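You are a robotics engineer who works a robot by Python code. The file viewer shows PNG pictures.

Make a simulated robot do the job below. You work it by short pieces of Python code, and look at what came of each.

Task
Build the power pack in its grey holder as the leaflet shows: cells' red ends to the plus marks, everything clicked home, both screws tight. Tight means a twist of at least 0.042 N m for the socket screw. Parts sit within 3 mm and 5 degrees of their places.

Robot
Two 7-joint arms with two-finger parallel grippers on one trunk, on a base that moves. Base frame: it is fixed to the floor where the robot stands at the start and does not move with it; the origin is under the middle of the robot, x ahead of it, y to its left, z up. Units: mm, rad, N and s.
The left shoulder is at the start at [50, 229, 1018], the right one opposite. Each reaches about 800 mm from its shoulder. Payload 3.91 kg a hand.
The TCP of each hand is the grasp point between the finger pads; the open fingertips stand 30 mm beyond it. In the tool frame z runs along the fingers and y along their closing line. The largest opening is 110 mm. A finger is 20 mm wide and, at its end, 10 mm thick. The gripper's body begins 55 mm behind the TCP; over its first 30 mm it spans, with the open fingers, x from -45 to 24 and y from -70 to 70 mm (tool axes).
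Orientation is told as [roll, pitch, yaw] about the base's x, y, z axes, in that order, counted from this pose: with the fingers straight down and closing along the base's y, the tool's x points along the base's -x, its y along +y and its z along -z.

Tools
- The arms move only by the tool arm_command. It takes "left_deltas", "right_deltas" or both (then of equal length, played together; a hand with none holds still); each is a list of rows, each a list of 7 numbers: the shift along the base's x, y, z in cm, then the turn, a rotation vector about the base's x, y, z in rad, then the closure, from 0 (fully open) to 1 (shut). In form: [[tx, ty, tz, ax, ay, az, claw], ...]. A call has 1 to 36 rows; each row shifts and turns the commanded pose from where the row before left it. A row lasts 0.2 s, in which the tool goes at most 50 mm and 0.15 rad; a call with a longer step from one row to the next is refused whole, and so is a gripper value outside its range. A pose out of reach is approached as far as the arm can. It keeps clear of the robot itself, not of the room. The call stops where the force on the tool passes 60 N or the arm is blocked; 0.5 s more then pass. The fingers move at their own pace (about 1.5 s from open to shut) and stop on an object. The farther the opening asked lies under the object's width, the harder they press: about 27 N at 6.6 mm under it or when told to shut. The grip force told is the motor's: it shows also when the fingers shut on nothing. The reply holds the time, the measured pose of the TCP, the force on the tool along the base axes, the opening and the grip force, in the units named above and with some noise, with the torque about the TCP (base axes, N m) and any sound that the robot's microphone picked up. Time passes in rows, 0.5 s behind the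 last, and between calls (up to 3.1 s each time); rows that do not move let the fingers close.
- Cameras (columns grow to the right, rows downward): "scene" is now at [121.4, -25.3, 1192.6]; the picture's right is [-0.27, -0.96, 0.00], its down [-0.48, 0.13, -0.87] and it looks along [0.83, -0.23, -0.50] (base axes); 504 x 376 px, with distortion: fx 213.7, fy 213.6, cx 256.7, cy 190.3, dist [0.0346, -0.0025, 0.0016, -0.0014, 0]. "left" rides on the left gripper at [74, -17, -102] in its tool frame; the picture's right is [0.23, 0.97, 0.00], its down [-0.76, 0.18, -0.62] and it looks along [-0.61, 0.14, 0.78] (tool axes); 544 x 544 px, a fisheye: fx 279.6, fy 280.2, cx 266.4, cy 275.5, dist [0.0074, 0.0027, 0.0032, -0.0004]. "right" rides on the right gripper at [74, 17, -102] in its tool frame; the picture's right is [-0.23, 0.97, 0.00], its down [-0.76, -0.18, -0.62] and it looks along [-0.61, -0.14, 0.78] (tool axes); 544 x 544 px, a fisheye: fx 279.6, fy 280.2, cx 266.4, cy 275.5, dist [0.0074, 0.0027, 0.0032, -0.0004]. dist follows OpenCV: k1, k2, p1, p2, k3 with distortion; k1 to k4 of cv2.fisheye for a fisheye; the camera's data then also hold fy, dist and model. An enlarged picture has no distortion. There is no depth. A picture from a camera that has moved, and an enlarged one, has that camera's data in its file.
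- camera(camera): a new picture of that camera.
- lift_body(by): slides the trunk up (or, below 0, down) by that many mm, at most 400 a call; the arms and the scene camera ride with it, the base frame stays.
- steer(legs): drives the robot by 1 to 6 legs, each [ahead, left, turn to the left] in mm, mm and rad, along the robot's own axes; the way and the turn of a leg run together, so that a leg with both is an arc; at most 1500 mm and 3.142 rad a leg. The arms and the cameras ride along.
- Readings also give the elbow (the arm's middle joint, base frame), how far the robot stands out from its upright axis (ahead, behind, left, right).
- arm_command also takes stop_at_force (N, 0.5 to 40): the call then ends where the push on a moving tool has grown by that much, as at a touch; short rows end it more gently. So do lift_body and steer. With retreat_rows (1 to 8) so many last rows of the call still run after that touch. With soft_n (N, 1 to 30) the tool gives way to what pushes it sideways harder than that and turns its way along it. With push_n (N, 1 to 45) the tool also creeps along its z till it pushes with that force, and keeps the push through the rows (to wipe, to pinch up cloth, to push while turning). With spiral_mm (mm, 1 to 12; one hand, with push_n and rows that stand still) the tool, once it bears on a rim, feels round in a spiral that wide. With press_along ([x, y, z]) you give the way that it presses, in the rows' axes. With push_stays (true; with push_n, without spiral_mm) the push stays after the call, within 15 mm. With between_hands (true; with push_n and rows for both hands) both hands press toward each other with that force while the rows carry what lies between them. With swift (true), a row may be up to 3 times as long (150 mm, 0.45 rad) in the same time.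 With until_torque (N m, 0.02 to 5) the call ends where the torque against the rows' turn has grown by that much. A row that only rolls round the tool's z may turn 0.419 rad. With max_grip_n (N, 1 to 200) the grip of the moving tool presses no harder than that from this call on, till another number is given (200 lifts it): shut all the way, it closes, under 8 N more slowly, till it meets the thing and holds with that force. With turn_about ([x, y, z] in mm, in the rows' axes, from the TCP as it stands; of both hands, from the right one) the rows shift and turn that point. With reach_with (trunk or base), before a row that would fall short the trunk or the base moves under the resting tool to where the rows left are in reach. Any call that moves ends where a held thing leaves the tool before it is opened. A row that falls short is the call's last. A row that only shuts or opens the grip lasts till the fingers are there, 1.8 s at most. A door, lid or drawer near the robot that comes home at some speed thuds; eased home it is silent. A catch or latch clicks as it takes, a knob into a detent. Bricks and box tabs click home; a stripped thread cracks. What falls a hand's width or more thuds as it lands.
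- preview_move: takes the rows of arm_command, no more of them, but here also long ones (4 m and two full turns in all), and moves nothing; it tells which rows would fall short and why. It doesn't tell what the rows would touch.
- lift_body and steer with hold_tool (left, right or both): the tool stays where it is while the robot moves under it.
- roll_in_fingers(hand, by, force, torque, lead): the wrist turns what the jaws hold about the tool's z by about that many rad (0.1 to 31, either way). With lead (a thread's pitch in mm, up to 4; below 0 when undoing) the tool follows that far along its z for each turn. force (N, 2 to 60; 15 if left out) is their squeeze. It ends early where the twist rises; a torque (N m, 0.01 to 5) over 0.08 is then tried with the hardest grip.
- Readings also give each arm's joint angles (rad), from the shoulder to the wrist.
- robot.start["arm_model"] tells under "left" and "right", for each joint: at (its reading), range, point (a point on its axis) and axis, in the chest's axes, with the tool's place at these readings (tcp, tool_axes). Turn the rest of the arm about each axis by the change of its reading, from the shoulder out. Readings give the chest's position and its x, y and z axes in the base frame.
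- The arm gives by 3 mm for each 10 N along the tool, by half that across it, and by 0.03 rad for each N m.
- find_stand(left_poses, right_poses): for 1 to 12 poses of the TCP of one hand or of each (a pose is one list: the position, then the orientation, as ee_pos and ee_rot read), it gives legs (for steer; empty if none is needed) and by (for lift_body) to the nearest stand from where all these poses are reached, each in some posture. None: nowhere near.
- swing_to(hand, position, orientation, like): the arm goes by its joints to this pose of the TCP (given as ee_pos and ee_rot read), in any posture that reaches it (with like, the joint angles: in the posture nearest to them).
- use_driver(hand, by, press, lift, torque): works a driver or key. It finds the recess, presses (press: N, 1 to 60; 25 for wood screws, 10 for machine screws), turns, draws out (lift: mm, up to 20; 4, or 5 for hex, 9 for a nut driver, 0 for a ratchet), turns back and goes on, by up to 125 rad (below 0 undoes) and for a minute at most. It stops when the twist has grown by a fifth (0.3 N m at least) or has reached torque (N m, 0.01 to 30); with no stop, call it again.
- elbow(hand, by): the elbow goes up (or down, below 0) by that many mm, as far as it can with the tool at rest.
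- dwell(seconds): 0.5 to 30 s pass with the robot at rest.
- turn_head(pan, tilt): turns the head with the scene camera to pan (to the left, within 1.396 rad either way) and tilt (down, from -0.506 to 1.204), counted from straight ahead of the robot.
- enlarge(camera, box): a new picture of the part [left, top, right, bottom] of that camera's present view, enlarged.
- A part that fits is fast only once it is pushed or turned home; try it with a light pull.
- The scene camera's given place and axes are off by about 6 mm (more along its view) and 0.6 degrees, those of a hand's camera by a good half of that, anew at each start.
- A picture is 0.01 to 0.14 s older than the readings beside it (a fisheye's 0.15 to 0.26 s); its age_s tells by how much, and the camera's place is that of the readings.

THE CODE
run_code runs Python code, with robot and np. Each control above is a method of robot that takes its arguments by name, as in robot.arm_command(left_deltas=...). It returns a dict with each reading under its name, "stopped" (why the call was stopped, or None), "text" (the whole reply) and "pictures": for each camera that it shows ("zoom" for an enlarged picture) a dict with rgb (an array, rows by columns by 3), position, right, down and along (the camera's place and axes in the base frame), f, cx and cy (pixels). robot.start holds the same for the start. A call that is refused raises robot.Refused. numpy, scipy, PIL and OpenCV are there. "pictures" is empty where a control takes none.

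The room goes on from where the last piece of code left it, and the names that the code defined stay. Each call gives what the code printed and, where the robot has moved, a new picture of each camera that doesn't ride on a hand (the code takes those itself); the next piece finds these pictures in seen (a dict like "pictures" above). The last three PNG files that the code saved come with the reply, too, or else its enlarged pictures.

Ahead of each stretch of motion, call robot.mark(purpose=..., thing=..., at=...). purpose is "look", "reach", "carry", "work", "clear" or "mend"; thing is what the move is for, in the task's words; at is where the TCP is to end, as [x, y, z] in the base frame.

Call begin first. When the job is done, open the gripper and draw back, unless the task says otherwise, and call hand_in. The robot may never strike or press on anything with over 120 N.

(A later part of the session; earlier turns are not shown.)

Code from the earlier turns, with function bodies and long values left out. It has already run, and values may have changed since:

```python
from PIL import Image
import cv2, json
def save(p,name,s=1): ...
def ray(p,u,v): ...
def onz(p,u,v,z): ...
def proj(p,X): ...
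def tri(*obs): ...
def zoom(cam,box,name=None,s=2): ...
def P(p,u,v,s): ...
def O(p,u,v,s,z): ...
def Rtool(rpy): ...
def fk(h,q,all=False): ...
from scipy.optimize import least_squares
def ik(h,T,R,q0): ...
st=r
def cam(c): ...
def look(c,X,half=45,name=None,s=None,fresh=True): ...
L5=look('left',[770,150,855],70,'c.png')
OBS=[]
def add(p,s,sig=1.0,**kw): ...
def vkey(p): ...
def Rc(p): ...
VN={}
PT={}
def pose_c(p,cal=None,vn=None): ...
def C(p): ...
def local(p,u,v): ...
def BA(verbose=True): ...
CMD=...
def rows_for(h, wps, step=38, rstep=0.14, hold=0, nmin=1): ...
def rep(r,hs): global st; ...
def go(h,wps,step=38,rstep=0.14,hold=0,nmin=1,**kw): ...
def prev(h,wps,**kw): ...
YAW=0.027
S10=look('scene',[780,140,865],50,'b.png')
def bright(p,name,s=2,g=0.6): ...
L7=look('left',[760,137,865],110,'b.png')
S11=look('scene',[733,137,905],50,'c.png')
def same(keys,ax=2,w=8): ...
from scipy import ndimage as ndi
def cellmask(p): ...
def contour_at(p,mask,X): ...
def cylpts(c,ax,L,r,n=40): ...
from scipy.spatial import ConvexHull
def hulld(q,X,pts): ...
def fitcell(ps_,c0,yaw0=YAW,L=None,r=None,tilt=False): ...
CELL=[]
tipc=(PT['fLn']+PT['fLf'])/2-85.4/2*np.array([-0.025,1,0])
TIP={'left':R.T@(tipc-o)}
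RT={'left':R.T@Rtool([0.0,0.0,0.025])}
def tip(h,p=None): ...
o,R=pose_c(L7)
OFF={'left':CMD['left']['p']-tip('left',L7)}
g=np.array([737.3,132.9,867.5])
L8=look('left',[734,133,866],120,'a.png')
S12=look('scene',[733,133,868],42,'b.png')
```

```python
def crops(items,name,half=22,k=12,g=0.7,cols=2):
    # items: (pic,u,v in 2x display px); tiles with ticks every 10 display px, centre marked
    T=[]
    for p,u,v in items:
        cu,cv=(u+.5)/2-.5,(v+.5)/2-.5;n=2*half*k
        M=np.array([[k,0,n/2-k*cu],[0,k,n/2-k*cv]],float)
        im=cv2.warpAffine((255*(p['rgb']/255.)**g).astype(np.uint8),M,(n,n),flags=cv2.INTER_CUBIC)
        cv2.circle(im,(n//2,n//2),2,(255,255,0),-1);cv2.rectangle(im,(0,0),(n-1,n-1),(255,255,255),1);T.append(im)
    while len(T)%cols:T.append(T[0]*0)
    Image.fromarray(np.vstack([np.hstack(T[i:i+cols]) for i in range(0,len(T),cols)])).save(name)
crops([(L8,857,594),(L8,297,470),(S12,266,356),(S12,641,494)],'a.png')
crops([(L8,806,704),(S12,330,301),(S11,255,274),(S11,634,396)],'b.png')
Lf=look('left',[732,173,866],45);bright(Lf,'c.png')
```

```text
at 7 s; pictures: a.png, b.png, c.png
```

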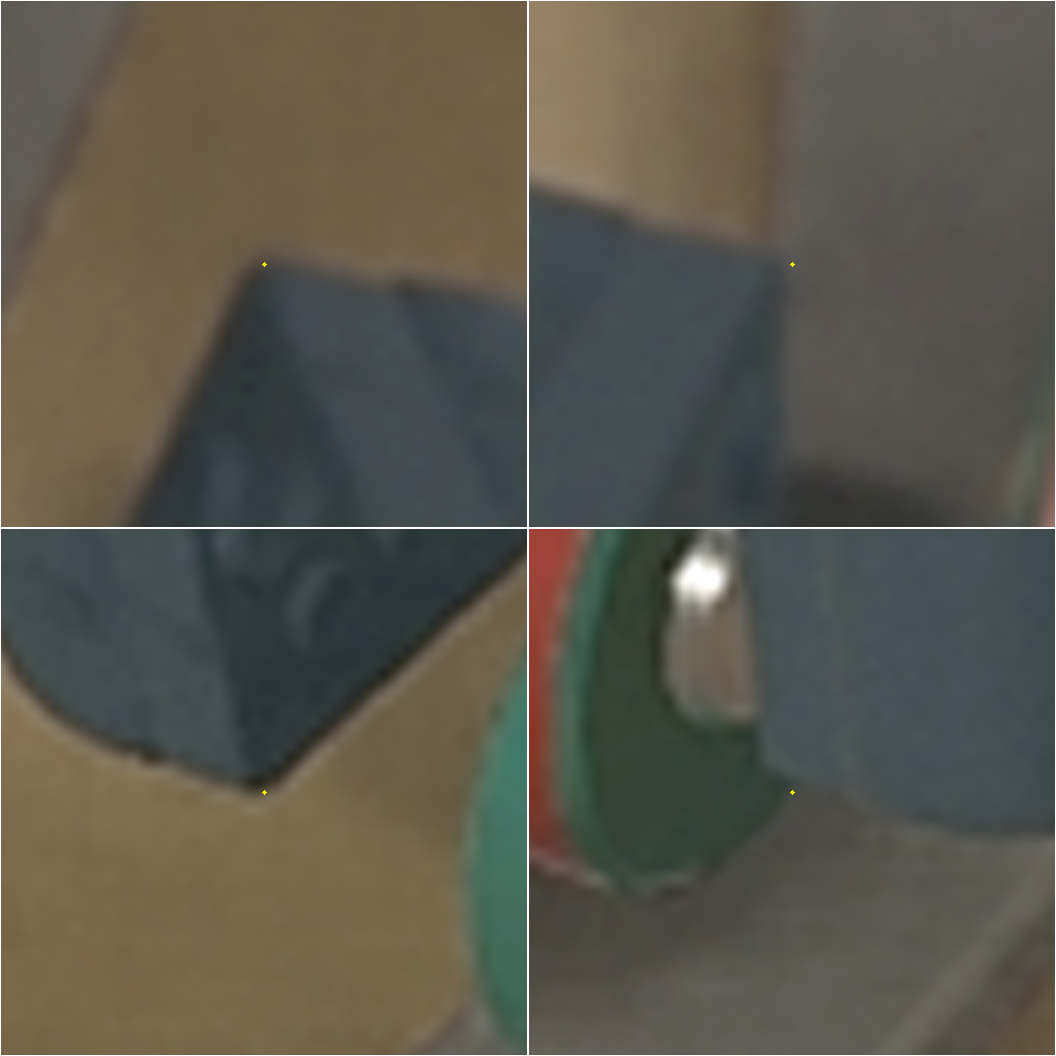

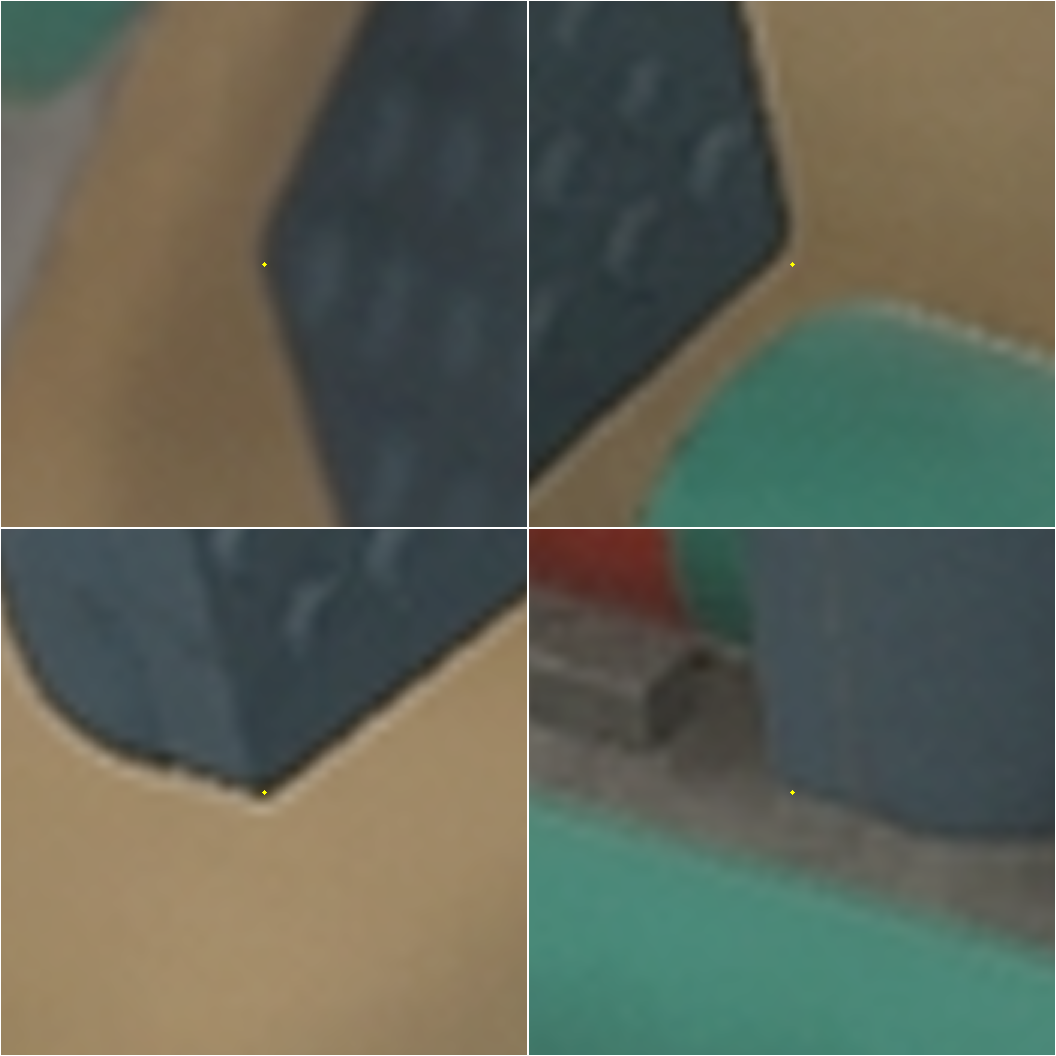

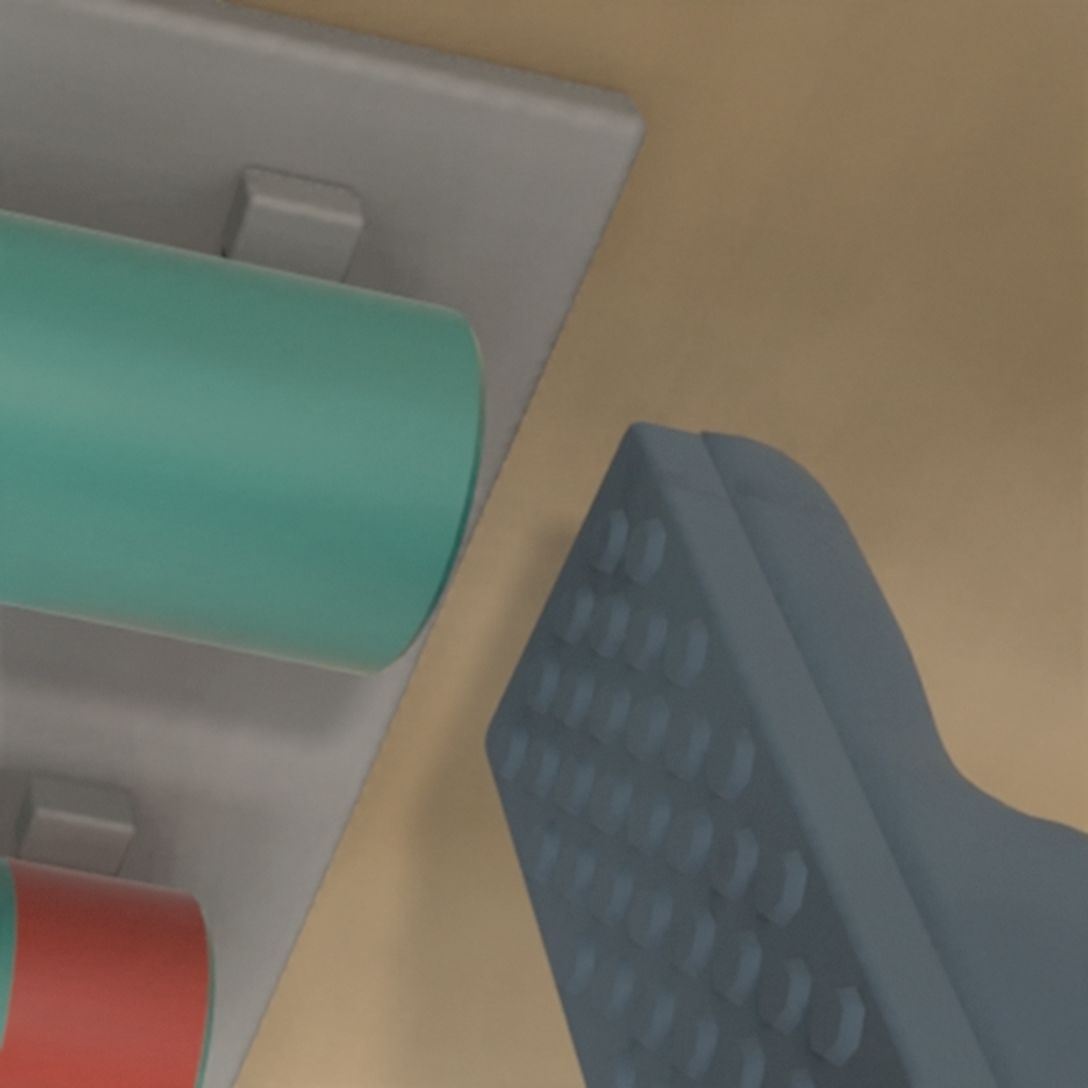

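```python
OBS[:]=[o for o in OBS if o[1] not in('fLn2','fLf2','fLn','fLf')]
add(L8,2,.6,fLn2=(855.3,592.5),fRn2=(296,468.5),fLf2=(805,701))
add(S12,2,.6,fLn2=(265.3,356.5),fRn2=(636.3,490.3),fLf2=(330.3,297.5))
add(S11,2,fLn=(255.3,275.3),fRn=(631,394.5),fLf=(316,228));add(L7,2,fLn=(946,635),fRn=(252,481),fLf=(887,753))
BA(False)
for k in 'fLn2 fRn2 fLf2 fLn fRn fLf'.split():print(k,PT[k])
print(VN[vkey(L8)],VN[vkey(L7)]);print(fitcell([L8,S10],CELL[0][:3]),PT['e1'])
```

```text
rms 0.47 0.68 worst [('rivL', 'left', 5, np.float64(3.2)), ('e1', 'scene', 4, np.float64(2.6)), ('pinN', 'left', 0, np.float64(2.1)), ('e1', 'scene', 6, np.float64(1.9))]
scene [ 5.11  0.7  12.26] [ 0.49 -0.19  0.35]
left [-1.41  1.03  0.86] [ 0.28 -0.03 -0.4 ]
right [ 0.26  2.56 -0.25] [ 0.01 -0.33 -0.48]
fLn2 [724.302 172.491 866.381]
fRn2 [726.249  94.726 865.708]
fLf2 [743.644 173.111 866.102]
fLn [722.613 178.109 923.987]
fRn [724.543  91.155 924.108]
fLf [741.523 178.395 924.114]
[-0.583  0.459  1.852 -0.001 -0.    -0.001] [-0.488  0.463 -0.509  0.    -0.001 -0.001]
(array([733.377, 133.42 , 863.4  ,   0.033,  62.759,   8.884,  -0.   ]), np.float64(0.5221162942730331)) [734.342 100.684 863.388]
at 7 s; pictures: none, as the robot has not moved
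```

```python
o,R=pose_c(L8);tc=np.array([734.9,133.85,866.05]);TIP['left']=R.T@(tc-o);RT['left']=R.T@Rtool([0.002,0,0.024]);print(TIP)
def fkp(h,r=None):
    r=r or st;T,R=fk(h,r[h+'_joint angles']);A=np.array(r['chest axes']).T;return A@T+r['chest position']
OFF['left']=CMD['left']['p']-tc;print(OFF,fkp('left')-tc)
def grip(h,w,n=1,**kw):
    r=robot.arm_command(**{h+'_deltas':[[0]*6+[float(np.clip(1-w/110,0,1))]]*n},**kw);CMD[h]['w']=w;rep(r,[h]);return r
def raw(h,rows,**kw):
    # rows: [dx,dy,dz (mm), width]
    rr=[[x/10,y/10,z/10,0,0,0,float(np.clip(1-w/110,0,1))] for x,y,z,w in rows]
    r=robot.arm_command(**{h+'_deltas':rr},**kw);CMD[h]['p']=CMD[h]['p']+np.array(rows,float)[:,:3].sum(0);CMD[h]['w']=rows[-1][3]
    if r['stopped']: CMD[h]['p']=np.array(r[h+'_ee_pos'],float)
    rep(r,[h]);return r
raw('left',[[2,-0.8,1.1,72],[0,0,0,72],[0,0,0,55],[0,0,0,55]])
L9=look('left',[734,133,866],120,'a.png');S13=look('scene',[733,133,868],42,'b.png');print(tip('left',L9))
```

```text
{'left': array([  0.345, -22.671, 147.401])}
{'left': array([ 0.9 ,  0.95, 28.25])} [ 0.929  0.493 28.799]
left cmd [737.8 134.  895.4] pos [739.1, 134.5, 896.8] fk [739.  133.9 896.3] rot [0.002, -0.001, 0.023] F [-0.4, 0.7, 0.4] T [0.01, -0.02, 0.01] w 63.6 g 22.9 q [1.96, 1.168, -1.787, 2.08, -1.372, 1.623, -2.213]
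t 8.7 chest [356.0, -149.4, 1017.8] stopped: None | left_mean force: [0.08, -0.27, 0.09] / right_mean force: [-0.17, -0.18, -0.04] / left joints allow a turn about the tool's z of: [0.698, -5.236]
[737.179 134.175 866.885]
at 9 s; pictures: scene, a.png, b.png
```

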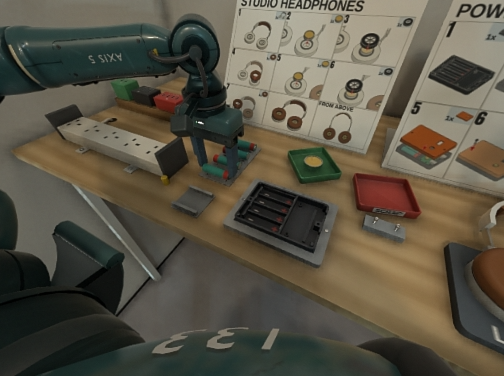

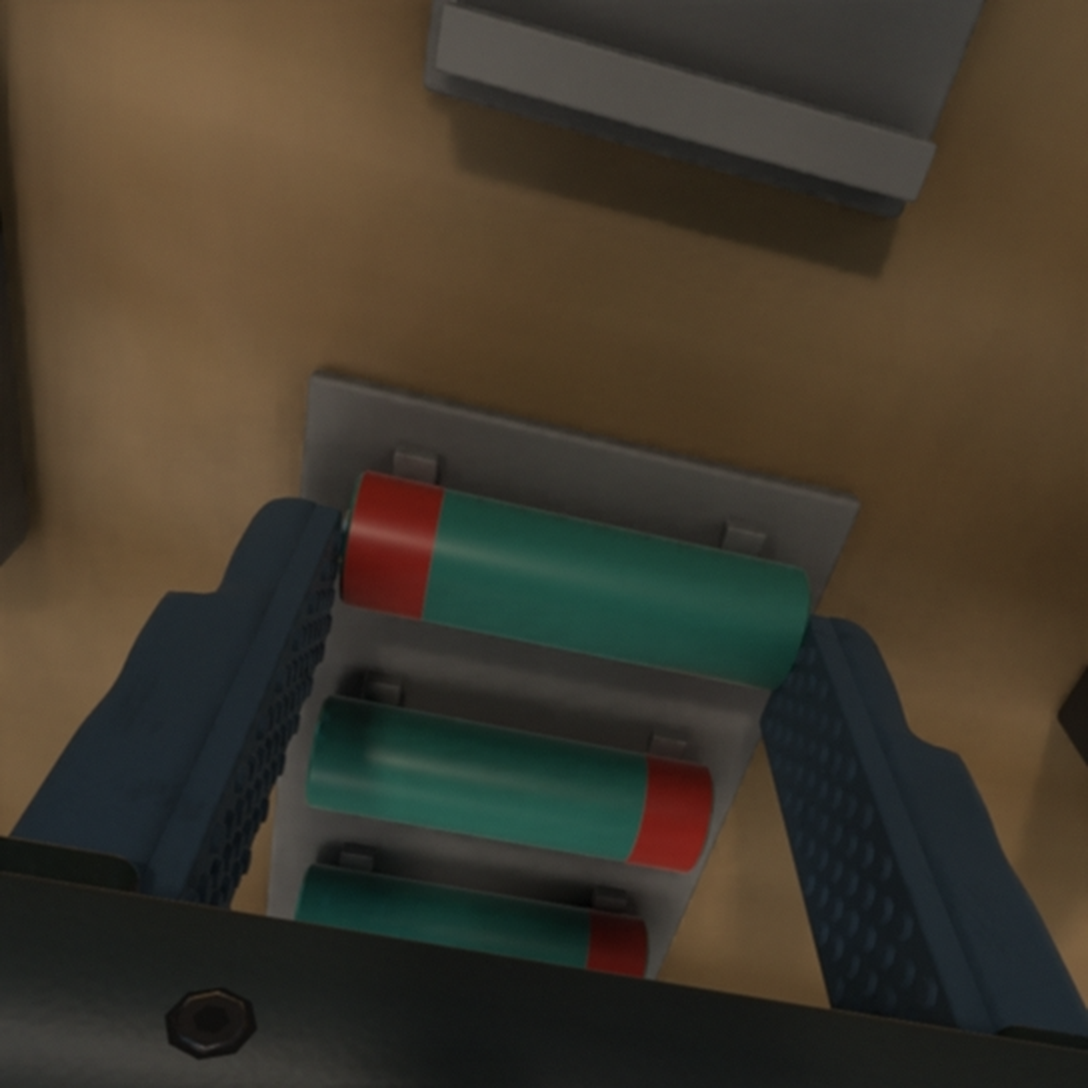

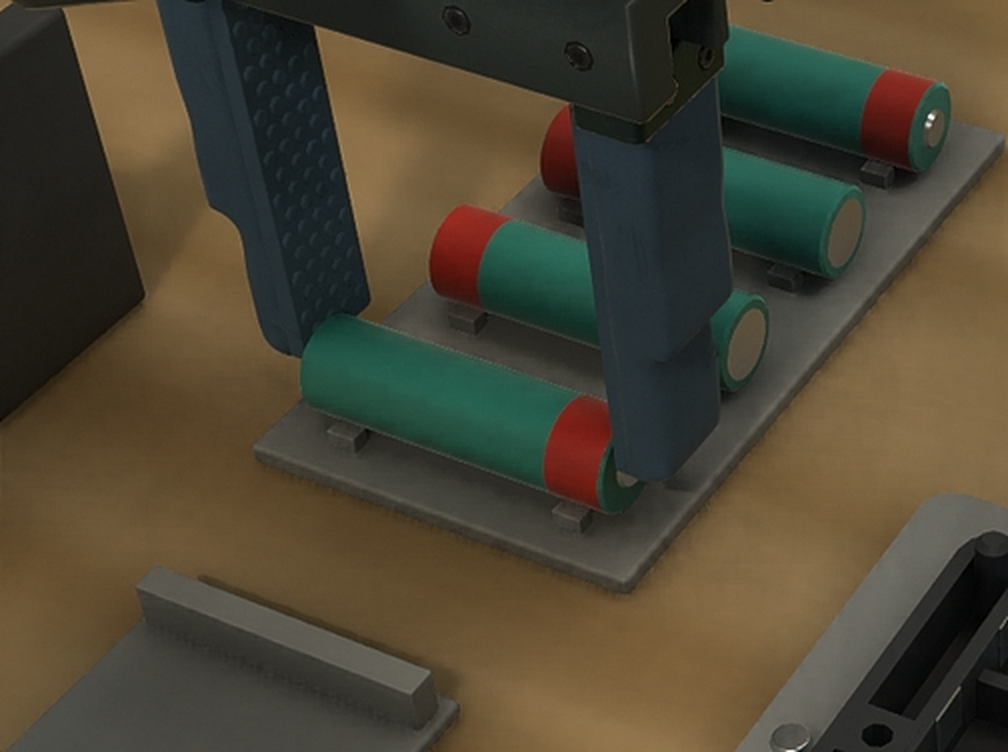

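```python
ex=np.array([np.cos(0.0285),np.sin(0.0285),0]);ey=np.array([-np.sin(0.0285),np.cos(0.0285),0]);ez=np.array([0,0,1.])
def bay(i):
    b=(PT['p%d'%i]+PT['m%d'%i])/2;return b+9.1*ez
print([bay(i) for i in (1,2,3,4)], np.arctan2(*(PT['holeR']-PT['holeL'])[:2]*[1,-1]))
c0=CMD['left']['p'].copy()
t=bay(1)+np.array([4.4,0,4.1])+OFF['left']
robot.mark(purpose='carry',thing='cell 1',at=t.tolist())
go('left',[(c0+[0,0,25],None,None),((c0+t)/2+[0,0,48],None,None),(t+[0,0,34],0.031,None),(t+[0,0,18],None,None)],step=25,hold=1)
L10=look('left',bay(1)+[15,0,10],130);bright(L10,'a.png');S14=look('scene',bay(1)+[15,0,10],42);bright(S14,'b.png');print(tip('left',L10))
```

```text
[array([661.585, -11.792, 866.633]), array([683.867, -11.132, 866.659]), array([706.085, -10.52 , 866.658]), array([728.2  ,  -9.896, 866.649])] 0.029794238525694138
left cmd [666.9 -10.8 917. ] pos [666.6, -9.0, 917.4] fk [667.5 -11.  917.2] rot [0.003, 0.0, 0.032] F [-0.7, -0.2, -2.1] T [0.01, 0.0, -0.01] w 63.6 g 22.6 q [2.037, 0.789, -1.714, 2.285, -1.201, 1.506, -1.649]
t 11.3 chest [356.1, -149.4, 1017.6] stopped: None | left joints allow a turn about the tool's z of: [1.396, -5.061]
[666.461 -10.972 887.91 ]
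at 11 s; pictures: scene, a.png, b.png
```

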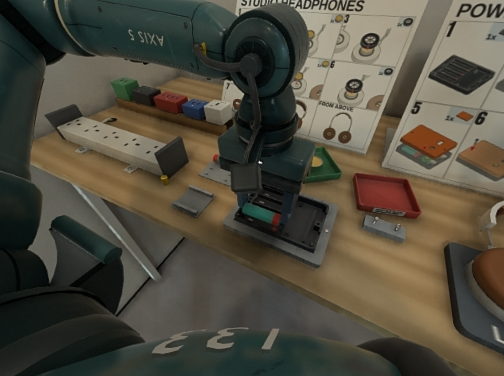

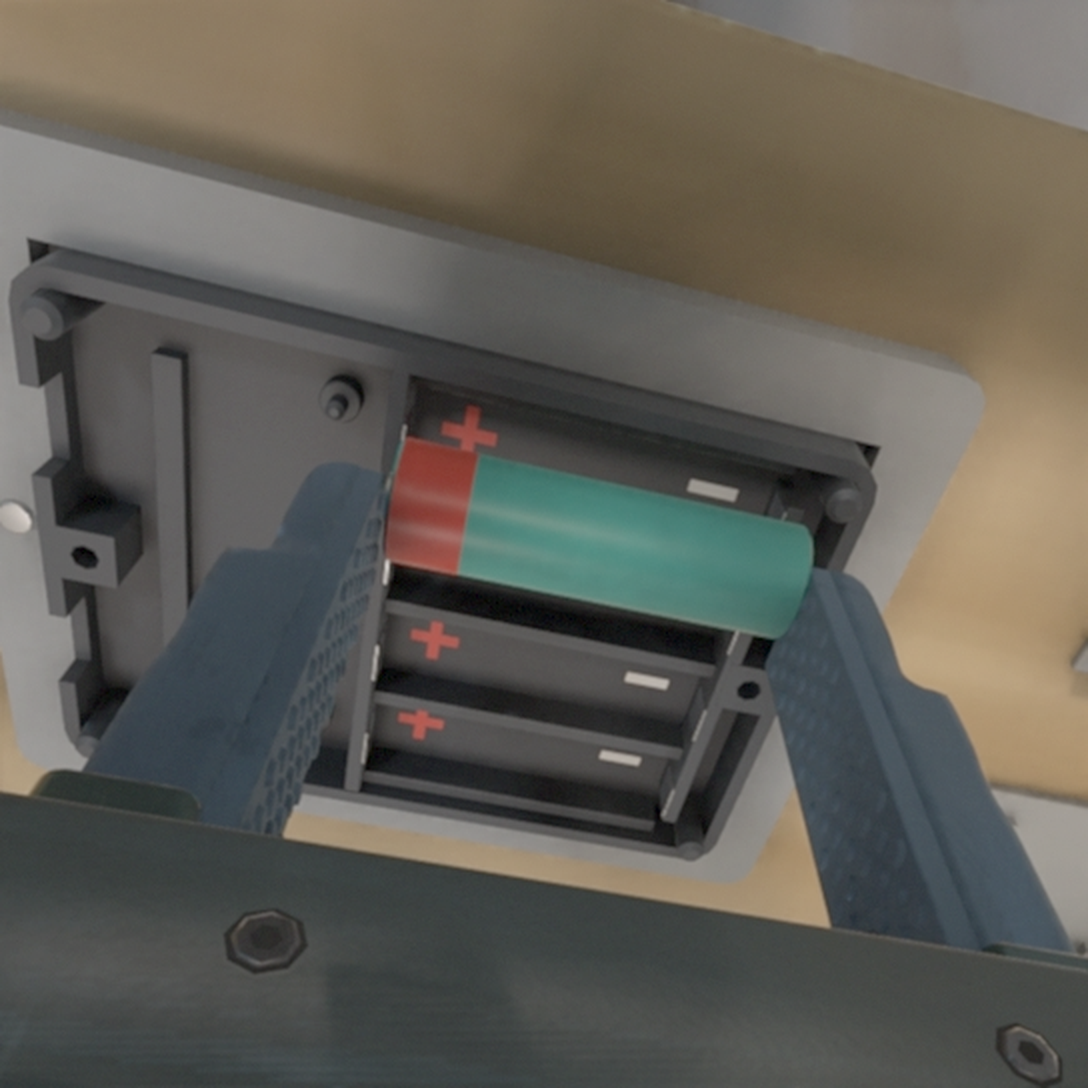

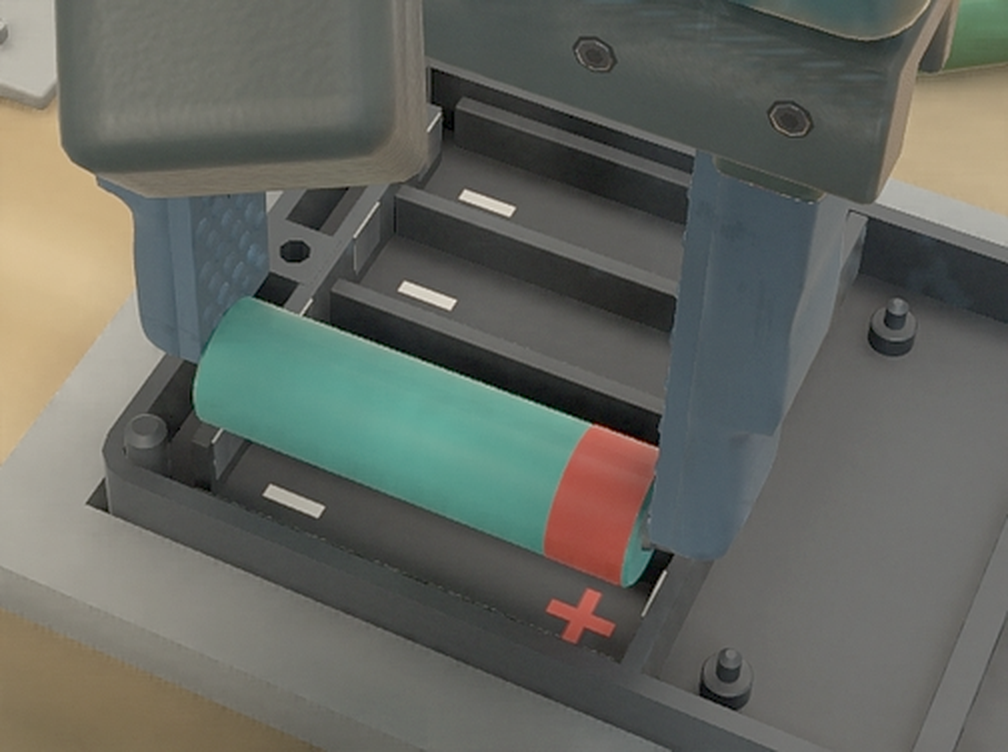

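```python
add(L10,2,p1=(469.5,433),p3=(434.5,639),p4=(421,721),m1=(713.5,489.5),m3=(647,681),m4=(620,758),holeL=(748.5,690.5),holeR=(84.5,557),rivR=(14,518),pinN=(335,411),postNR=(40,321),postNL=(843,505),postFL=(691,850))
add(S14,2,p1=(580.5,615.5),m1=(293.5,501),m3=(427,295.5),m4=(487,203),holeL=(294.5,251),pinN=(729,655),pinF=(897,304),postNL=(145,426),cp1a=(643,615),cp1b=(665,572))
BA(False)
print(VN[vkey(L10)],tip('left',L10),fkp('left')-tip('left',L10))
x,e=fitcell([L10,S14],bay(1)+[0,0,18],tilt=True);print(x,e,bay(1))
for k in 'cp1a cp1b cm1a cm1b holeL holeR postNL'.split():print(k,PT[k])
```

```text
rms 0.47 0.69 worst [('rivL', 'left', 5, np.float64(3.1)), ('pinN', 'left', 0, np.float64(2.6)), ('e1', 'scene', 4, np.float64(2.6)), ('e1', 'scene', 6, np.float64(1.9))]
scene [ 5.21  1.03 12.29] [ 0.54 -0.19  0.37]
left [-1.7   1.48  0.49] [ 0.24 -0.01 -0.37]
right [-0.02  2.64 -0.07] [-0.01 -0.32 -0.46]
[-0.373  0.881 -1.59  -0.    -0.    -0.   ] [666.582 -11.615 890.349] [ 0.892  0.611 26.878]
[665.43   -6.344 881.199   0.151  71.511  10.344   0.271] 4.872387356964055 [661.932 -11.832 866.344]
cp1a [659.045 -44.777 869.141]
cp1b [667.142 -44.586 868.874]
cm1a [656.799  21.147 869.289]
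cm1b [665.04   21.384 869.173]
holeL [694.106  28.841 869.833]
holeR [697.725 -96.196 869.786]
postNL [651.536  28.629 874.287]
at 11 s; pictures: none, as the robot has not moved
```

```python
def cellmask(p):
    a=cv2.GaussianBlur(cv2.resize(p['rgb'],None,fx=2,fy=2,interpolation=cv2.INTER_CUBIC),(0,0),1).astype(float)+1
    r,g,b=a[...,0],a[...,1],a[...,2]
    teal=(g/r>1.25)&(g>b*1.0);red=(r/g>2.1)
    m=cv2.morphologyEx((teal|red).astype(np.uint8),cv2.MORPH_CLOSE,np.ones((7,7),np.uint8))
    return cv2.morphologyEx(m,cv2.MORPH_OPEN,cv2.getStructuringElement(cv2.MORPH_ELLIPSE,(21,21)))
def fitcell(ps_,c0,yaw0=YAW,L=None,r=None,tilt=False,show=None):
    cs=[contour_at(p,cellmask(p),c0) for p in ps_];qs=[C(p) for p in ps_]
    def pts(x): return cylpts(x[:3],[-np.sin(x[3]),np.cos(x[3]),x[6]],x[4],x[5])
    def f(x):
        X=pts(x)
        return np.r_[np.concatenate([hulld(q,X,c) for q,c in zip(qs,cs)]),0 if L is None else 30*(x[4]-L)*np.ones(30),0 if r is None else 90*(x[5]-r)*np.ones(30),x[6]*(1 if tilt else 500)*np.ones(30)]
    x=np.r_[c0,yaw0,L or 63,r or 9.0,0]
    for fs in (3,1,.5):
        s=least_squares(f,x,loss='cauchy',f_scale=fs,x_scale=[1,1,1,.03,1,1,.03]);x=s.x
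    if show:
        T=[]
        for p,q,c in zip(ps_,qs,cs):
            im=cv2.resize((255*(p['rgb']/255.)**.7).astype(np.uint8),None,fx=2,fy=2,interpolation=cv2.INTER_CUBIC)
            for u,v in c: cv2.circle(im,(int(round(u*2+.5)),int(round(v*2+.5))),1,(255,255,255),-1)
            uv=proj(q,pts(x))*2+.5
            cv2.polylines(im,[(uv[ConvexHull(uv).vertices]*16).astype(np.int32)],True,(255,255,0),1,cv2.LINE_AA,4)
            v0=int(np.clip(uv[:,1].mean()-250,0,im.shape[0]-500));T.append(im[v0:v0+500,:1008])
        Image.fromarray(np.vstack(T)).save(show)
    return x,np.median(np.abs(s.fun))
x,e=fitcell([L10,S14],bay(1)+[0,0,19],tilt=True,show='a.png');print(x,e,bay(1))
```

```text
[666.406  -9.703 878.287   0.041  66.336   9.931  -0.001] 0.6307757915575678 [661.932 -11.832 866.344]
at 11 s; pictures: a.png
```

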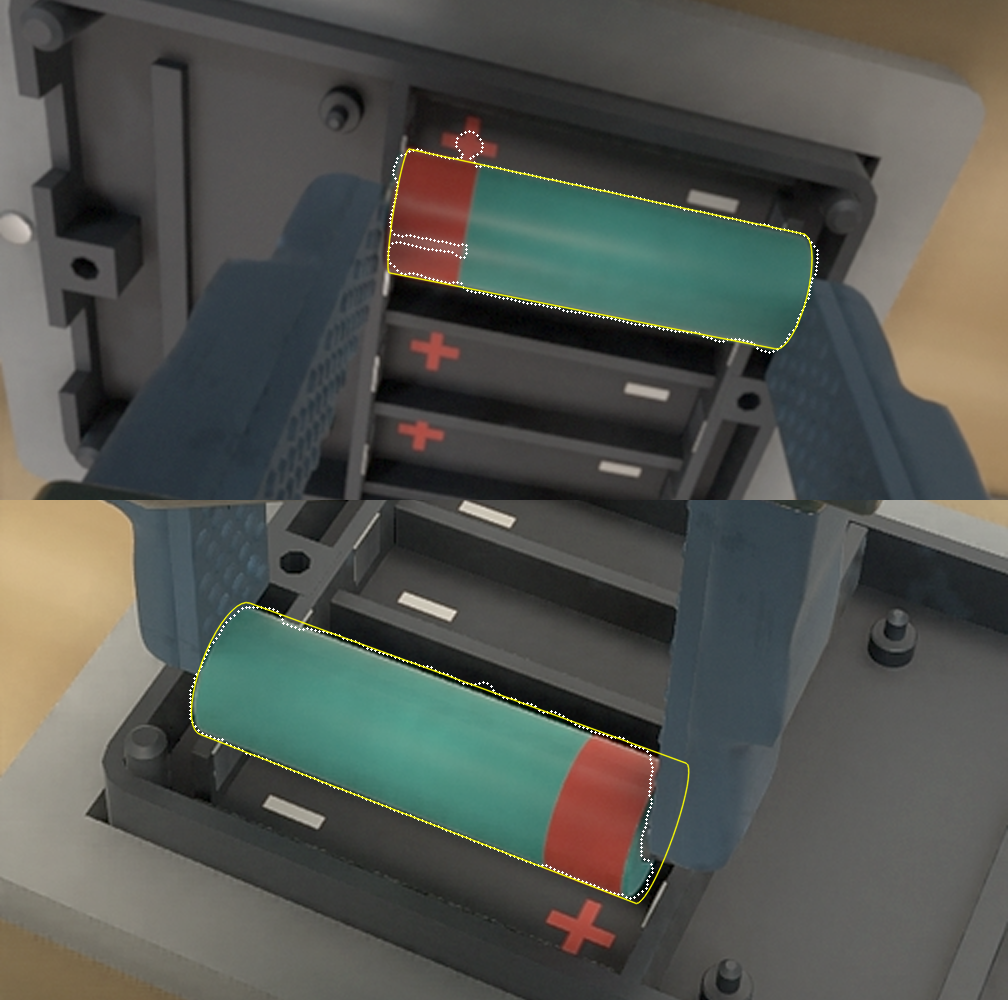

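```python
def edge_snap(p,uv,nrm,rng=3.0):
    a=p['rgb'].astype(float);t=np.arange(-rng-1,rng+1.01,.25)
    S=uv[:,None,:]+t[None,:,None]*nrm[:,None,:];tg=np.c_[-nrm[:,1],nrm[:,0]]
    prof=sum(np.stack([ndi.map_coordinates(a[...,c],[(S+k*tg[:,None])[...,1],(S+k*tg[:,None])[...,0]],order=1,mode='nearest') for c in range(3)],-1) for k in(-1,0,1))/3
    g=np.linalg.norm(ndi.gaussian_filter1d(prof,3,axis=1,order=1),axis=2)*4;g[:,:4]=0;g[:,-4:]=0
    i=g.argmax(1);k=np.arange(len(i));gm=g[k,i];d=(g[k,i-1]-g[k,i+1])/(2*(g[k,i-1]-2*gm+g[k,i+1])-1e-9)
    ok=(gm>3)&(i>4)&(i<len(t)-5)&(uv[:,0]>4)&(uv[:,1]>4)&(uv[:,0]<a.shape[1]-4)&(uv[:,1]<a.shape[0]-4)
    return (uv+(t[i]+.25*np.clip(d,-1,1))[:,None]*nrm)[ok]
def outline(q,X,sp=2.5):
    uv=proj(q,X);V=uv[ConvexHull(uv).vertices];V2=np.roll(V,-1,0);L=np.linalg.norm(V2-V,axis=1);s=np.r_[0,np.cumsum(L)];t=np.arange(0,s[-1],sp);i=np.searchsorted(s,t,'right')-1
    d=(V2-V)[i]/L[i,None];return V[i]+d*(t-s[i])[:,None],np.c_[d[:,1],-d[:,0]]
def fithull(ps_,pts,x0,sig,show=None,rngs=(6,4,2.5,2)):
    qs=[C(p) for p in ps_];x0=np.array(x0,float);x=x0.copy();sig=np.array(sig,float)
    for rng in rngs:
        cs=[edge_snap(p,*outline(q,pts(x)),rng) for p,q in zip(ps_,qs)];fs=rng/5
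        def f(x):
            X=pts(x);d=np.concatenate([hulld(q,X,c) for q,c in zip(qs,cs)])
            return np.r_[np.sign(d)*np.sqrt(np.log1p((d/fs)**2))*fs,(x-x0)/sig]
        s=least_squares(f,x,x_scale=np.minimum(sig,1));x=s.x
    if show:
        T=[]
        for p,q,c in zip(ps_,qs,cs):
            im=cv2.resize((255*(p['rgb']/255.)**.7).astype(np.uint8),None,fx=2,fy=2,interpolation=cv2.INTER_CUBIC)
            uv=proj(q,pts(x))*2+.5
            cv2.polylines(im,[(uv[ConvexHull(uv).vertices]*16).astype(np.int32)],True,(255,255,0),1,cv2.LINE_AA,4)
            for u,v in c[::2]: cv2.circle(im,(int(round(u*2+.5)),int(round(v*2+.5))),1,(255,255,255),-1)
            v0=int(np.clip(uv[:,1].mean()-250,0,im.shape[0]-500));T.append(im[v0:v0+500,:1008])
        Image.fromarray(np.vstack(T)).save(show)
    return x,round(float(np.median(np.abs(s.fun))),2)
cellpts=lambda x:cylpts(x[:3],[-np.sin(x[3]),np.cos(x[3]),x[6]],x[4],x[5])
for i in range(4):
    x,e=fithull([L7,S10,L5],cellpts,np.r_[CELL[i][:4],63,9.1,0],[3,3,3,.1,1,.5,.002]);CELL[i]=x;print(x,e)
print(fithull([L10,S14],cellpts,[661.9,-11.3,885.5,.03,63.1,9.1,0],[3,3,3,.1,1,.5,.03],show='a.png'))
print(tri(P(C(L10),385,474,2),P(C(S14),653,547,2)))
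```

```text
[733.842 133.393 862.597   0.027  63.302   9.323   0.   ] 0.27
[771.612 132.938 863.8     0.03   63.174   8.943   0.   ] 0.23
[809.579 134.079 863.771   0.029  63.118   8.915   0.   ] 0.2
[848.457 136.407 863.572   0.025  63.66    8.824  -0.   ] 0.3
(array([665.863,  -9.993, 878.69 ,   0.031,  66.411,   9.446,  -0.006]), 0.1)
(array([661.1, -44.9, 882.7]), [0.65, 0.65])
at 11 s; pictures: a.png
```

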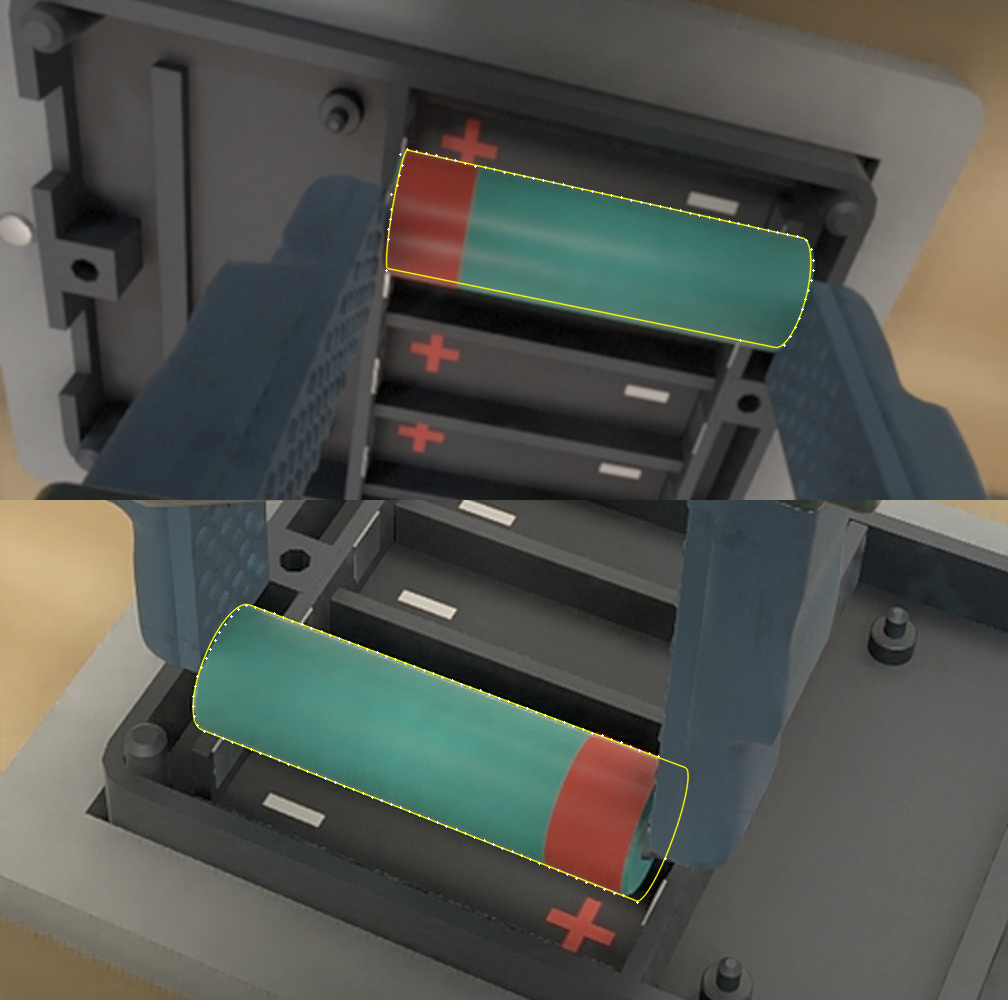

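```python
L11=look('left',bay(1)+[15,0,10],130);bright(L11,'a.png');S15=look('scene',bay(1)+[15,0,10],42);bright(S15,'b.png')
for p in (L10,L11,S14,S15): print({k:v for k,v in p.items() if k!='rgb'})
print(robot.camera(camera='left')['taken'])
```

```text
{'position': array([ 593.7,  -29.3, 1017.6]), 'right': array([-0.257,  0.967,  0.003]), 'down': array([0.755, 0.199, 0.624]), 'along': array([ 0.603,  0.162, -0.781]), 'f': 472.2, 'cx': 292.5, 'cy': 360.4, 'age_s': 0.211, 'cam': 'left'}
{'position': array([ 593.7,  -29.3, 1017.6]), 'right': array([-0.257,  0.967,  0.003]), 'down': array([0.755, 0.199, 0.624]), 'along': array([ 0.603,  0.162, -0.781]), 'f': 472.2, 'cx': 292.5, 'cy': 360.4, 'age_s': 0.211, 'cam': 'left'}
{'position': array([ 458.9, -107.9, 1167.5]), 'right': array([ 0.477, -0.879,  0.   ]), 'down': array([-0.63 , -0.343, -0.697]), 'along': array([ 0.612,  0.333, -0.717]), 'f': 1283.8, 'cx': 184.2, 'cy': 76.2, 'age_s': 0.116, 'cam': 'scene'}
{'position': array([ 458.9, -107.9, 1167.5]), 'right': array([ 0.477, -0.879,  0.   ]), 'down': array([-0.63 , -0.343, -0.697]), 'along': array([ 0.612,  0.333, -0.717]), 'f': 1283.8, 'cx': 184.2, 'cy': 76.2, 'age_s': 0.116, 'cam': 'scene'}
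at 11 s; pictures: a.png, b.png
```

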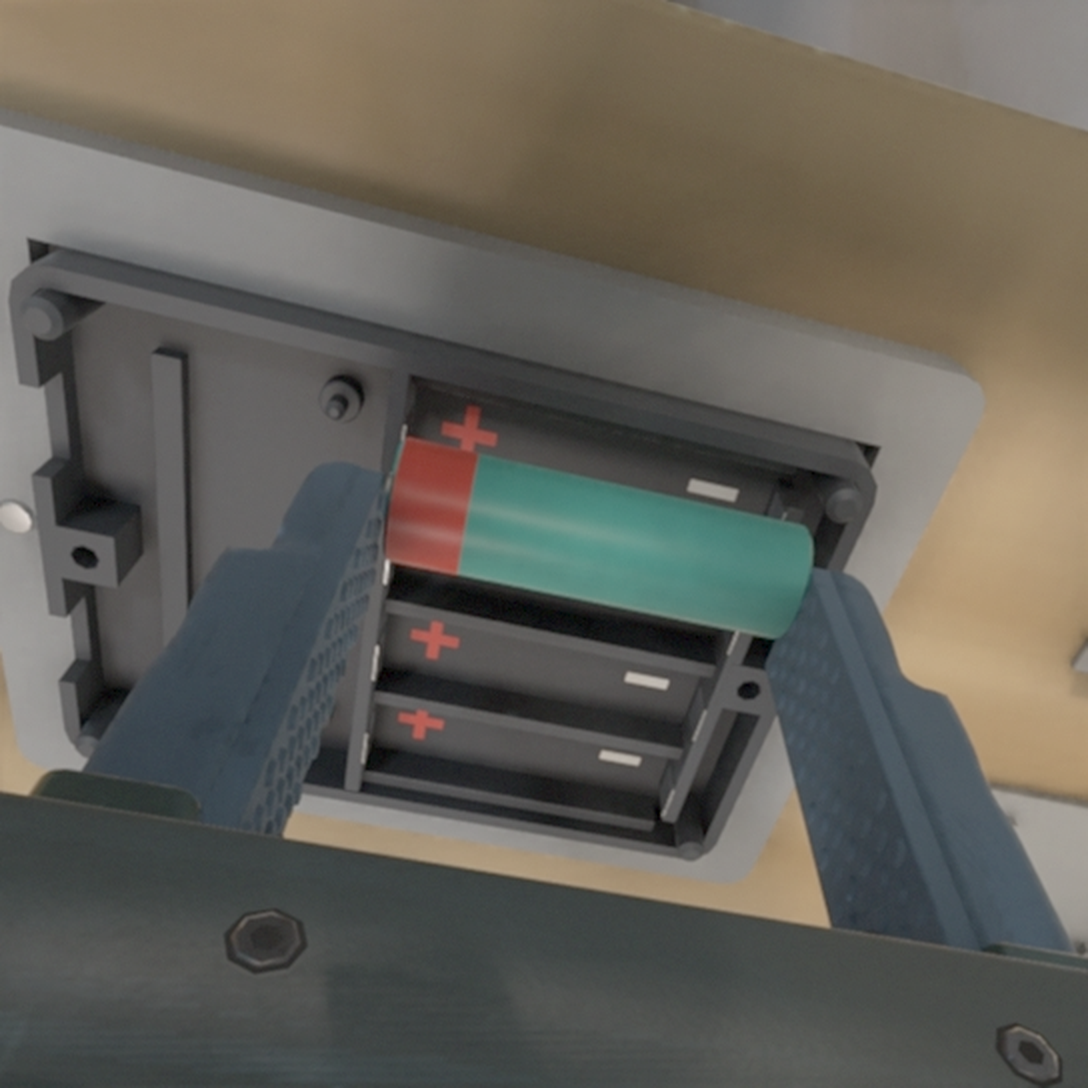

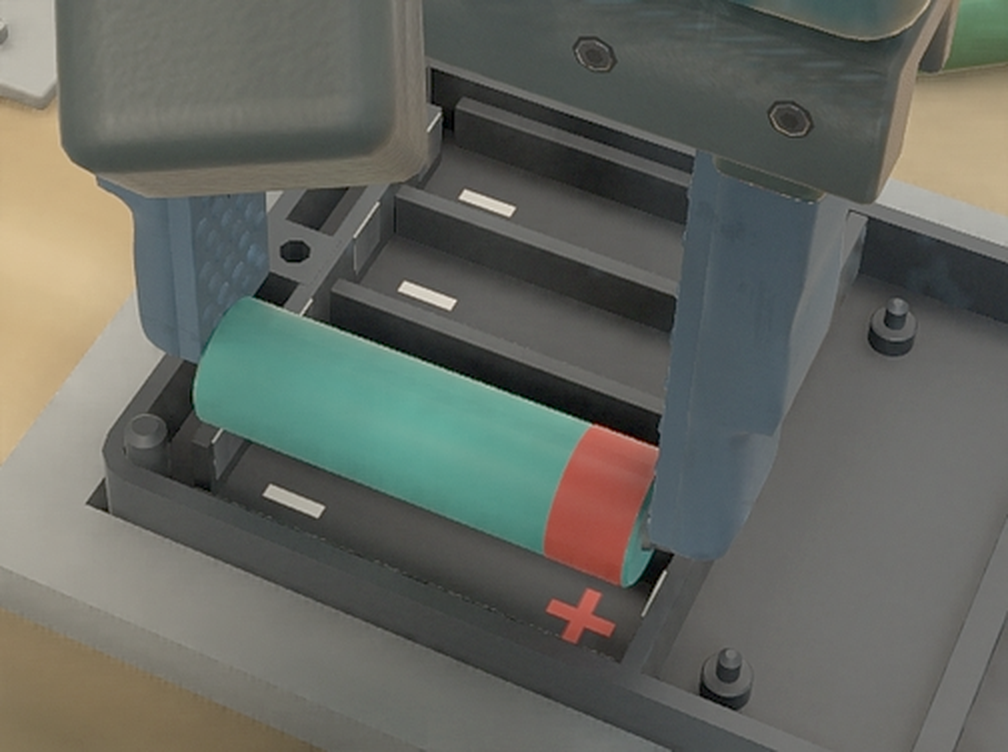

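```python
def settle(h,s=0.6):
    r=robot.dwell(seconds=s);rep(r,[h]);return r
settle('left')
L11=look('left',bay(1)+[15,0,10],130);bright(L11,'a.png');S15=look('scene',bay(1)+[15,0,10],42);bright(S15,'b.png')
for p in (L11,S15): print({k:v for k,v in p.items() if k!='rgb'})
```

```text
left cmd [666.9 -10.8 917. ] pos [666.8, -9.0, 917.8] fk [668.  -10.7 917.3] rot [0.004, -0.002, 0.03] F [0.0, -0.5, -0.1] T [-0.02, -0.01, 0.0] w 63.6 g 23.6 q [2.037, 0.789, -1.714, 2.283, -1.201, 1.508, -1.649]
t 11.9 chest [356.1, -149.4, 1017.5] stopped: None | left_mean force: [0.34, 0.15, -0.25] / right_mean force: [0.16, -0.13, 0.14]
{'position': array([ 593.8,  -29.2, 1018. ]), 'right': array([-0.256,  0.967,  0.003]), 'down': array([0.755, 0.198, 0.625]), 'along': array([ 0.603,  0.162, -0.781]), 'f': 472.2, 'cx': 292.5, 'cy': 360.4, 'age_s': 0.211, 'cam': 'left'}
{'position': array([ 458.9, -107.9, 1167.5]), 'right': array([ 0.477, -0.879,  0.   ]), 'down': array([-0.63 , -0.342, -0.697]), 'along': array([ 0.612,  0.333, -0.717]), 'f': 1283.8, 'cx': 184.2, 'cy': 76.2, 'age_s': 0.116, 'cam': 'scene'}
at 12 s; pictures: scene, a.png, b.png
```

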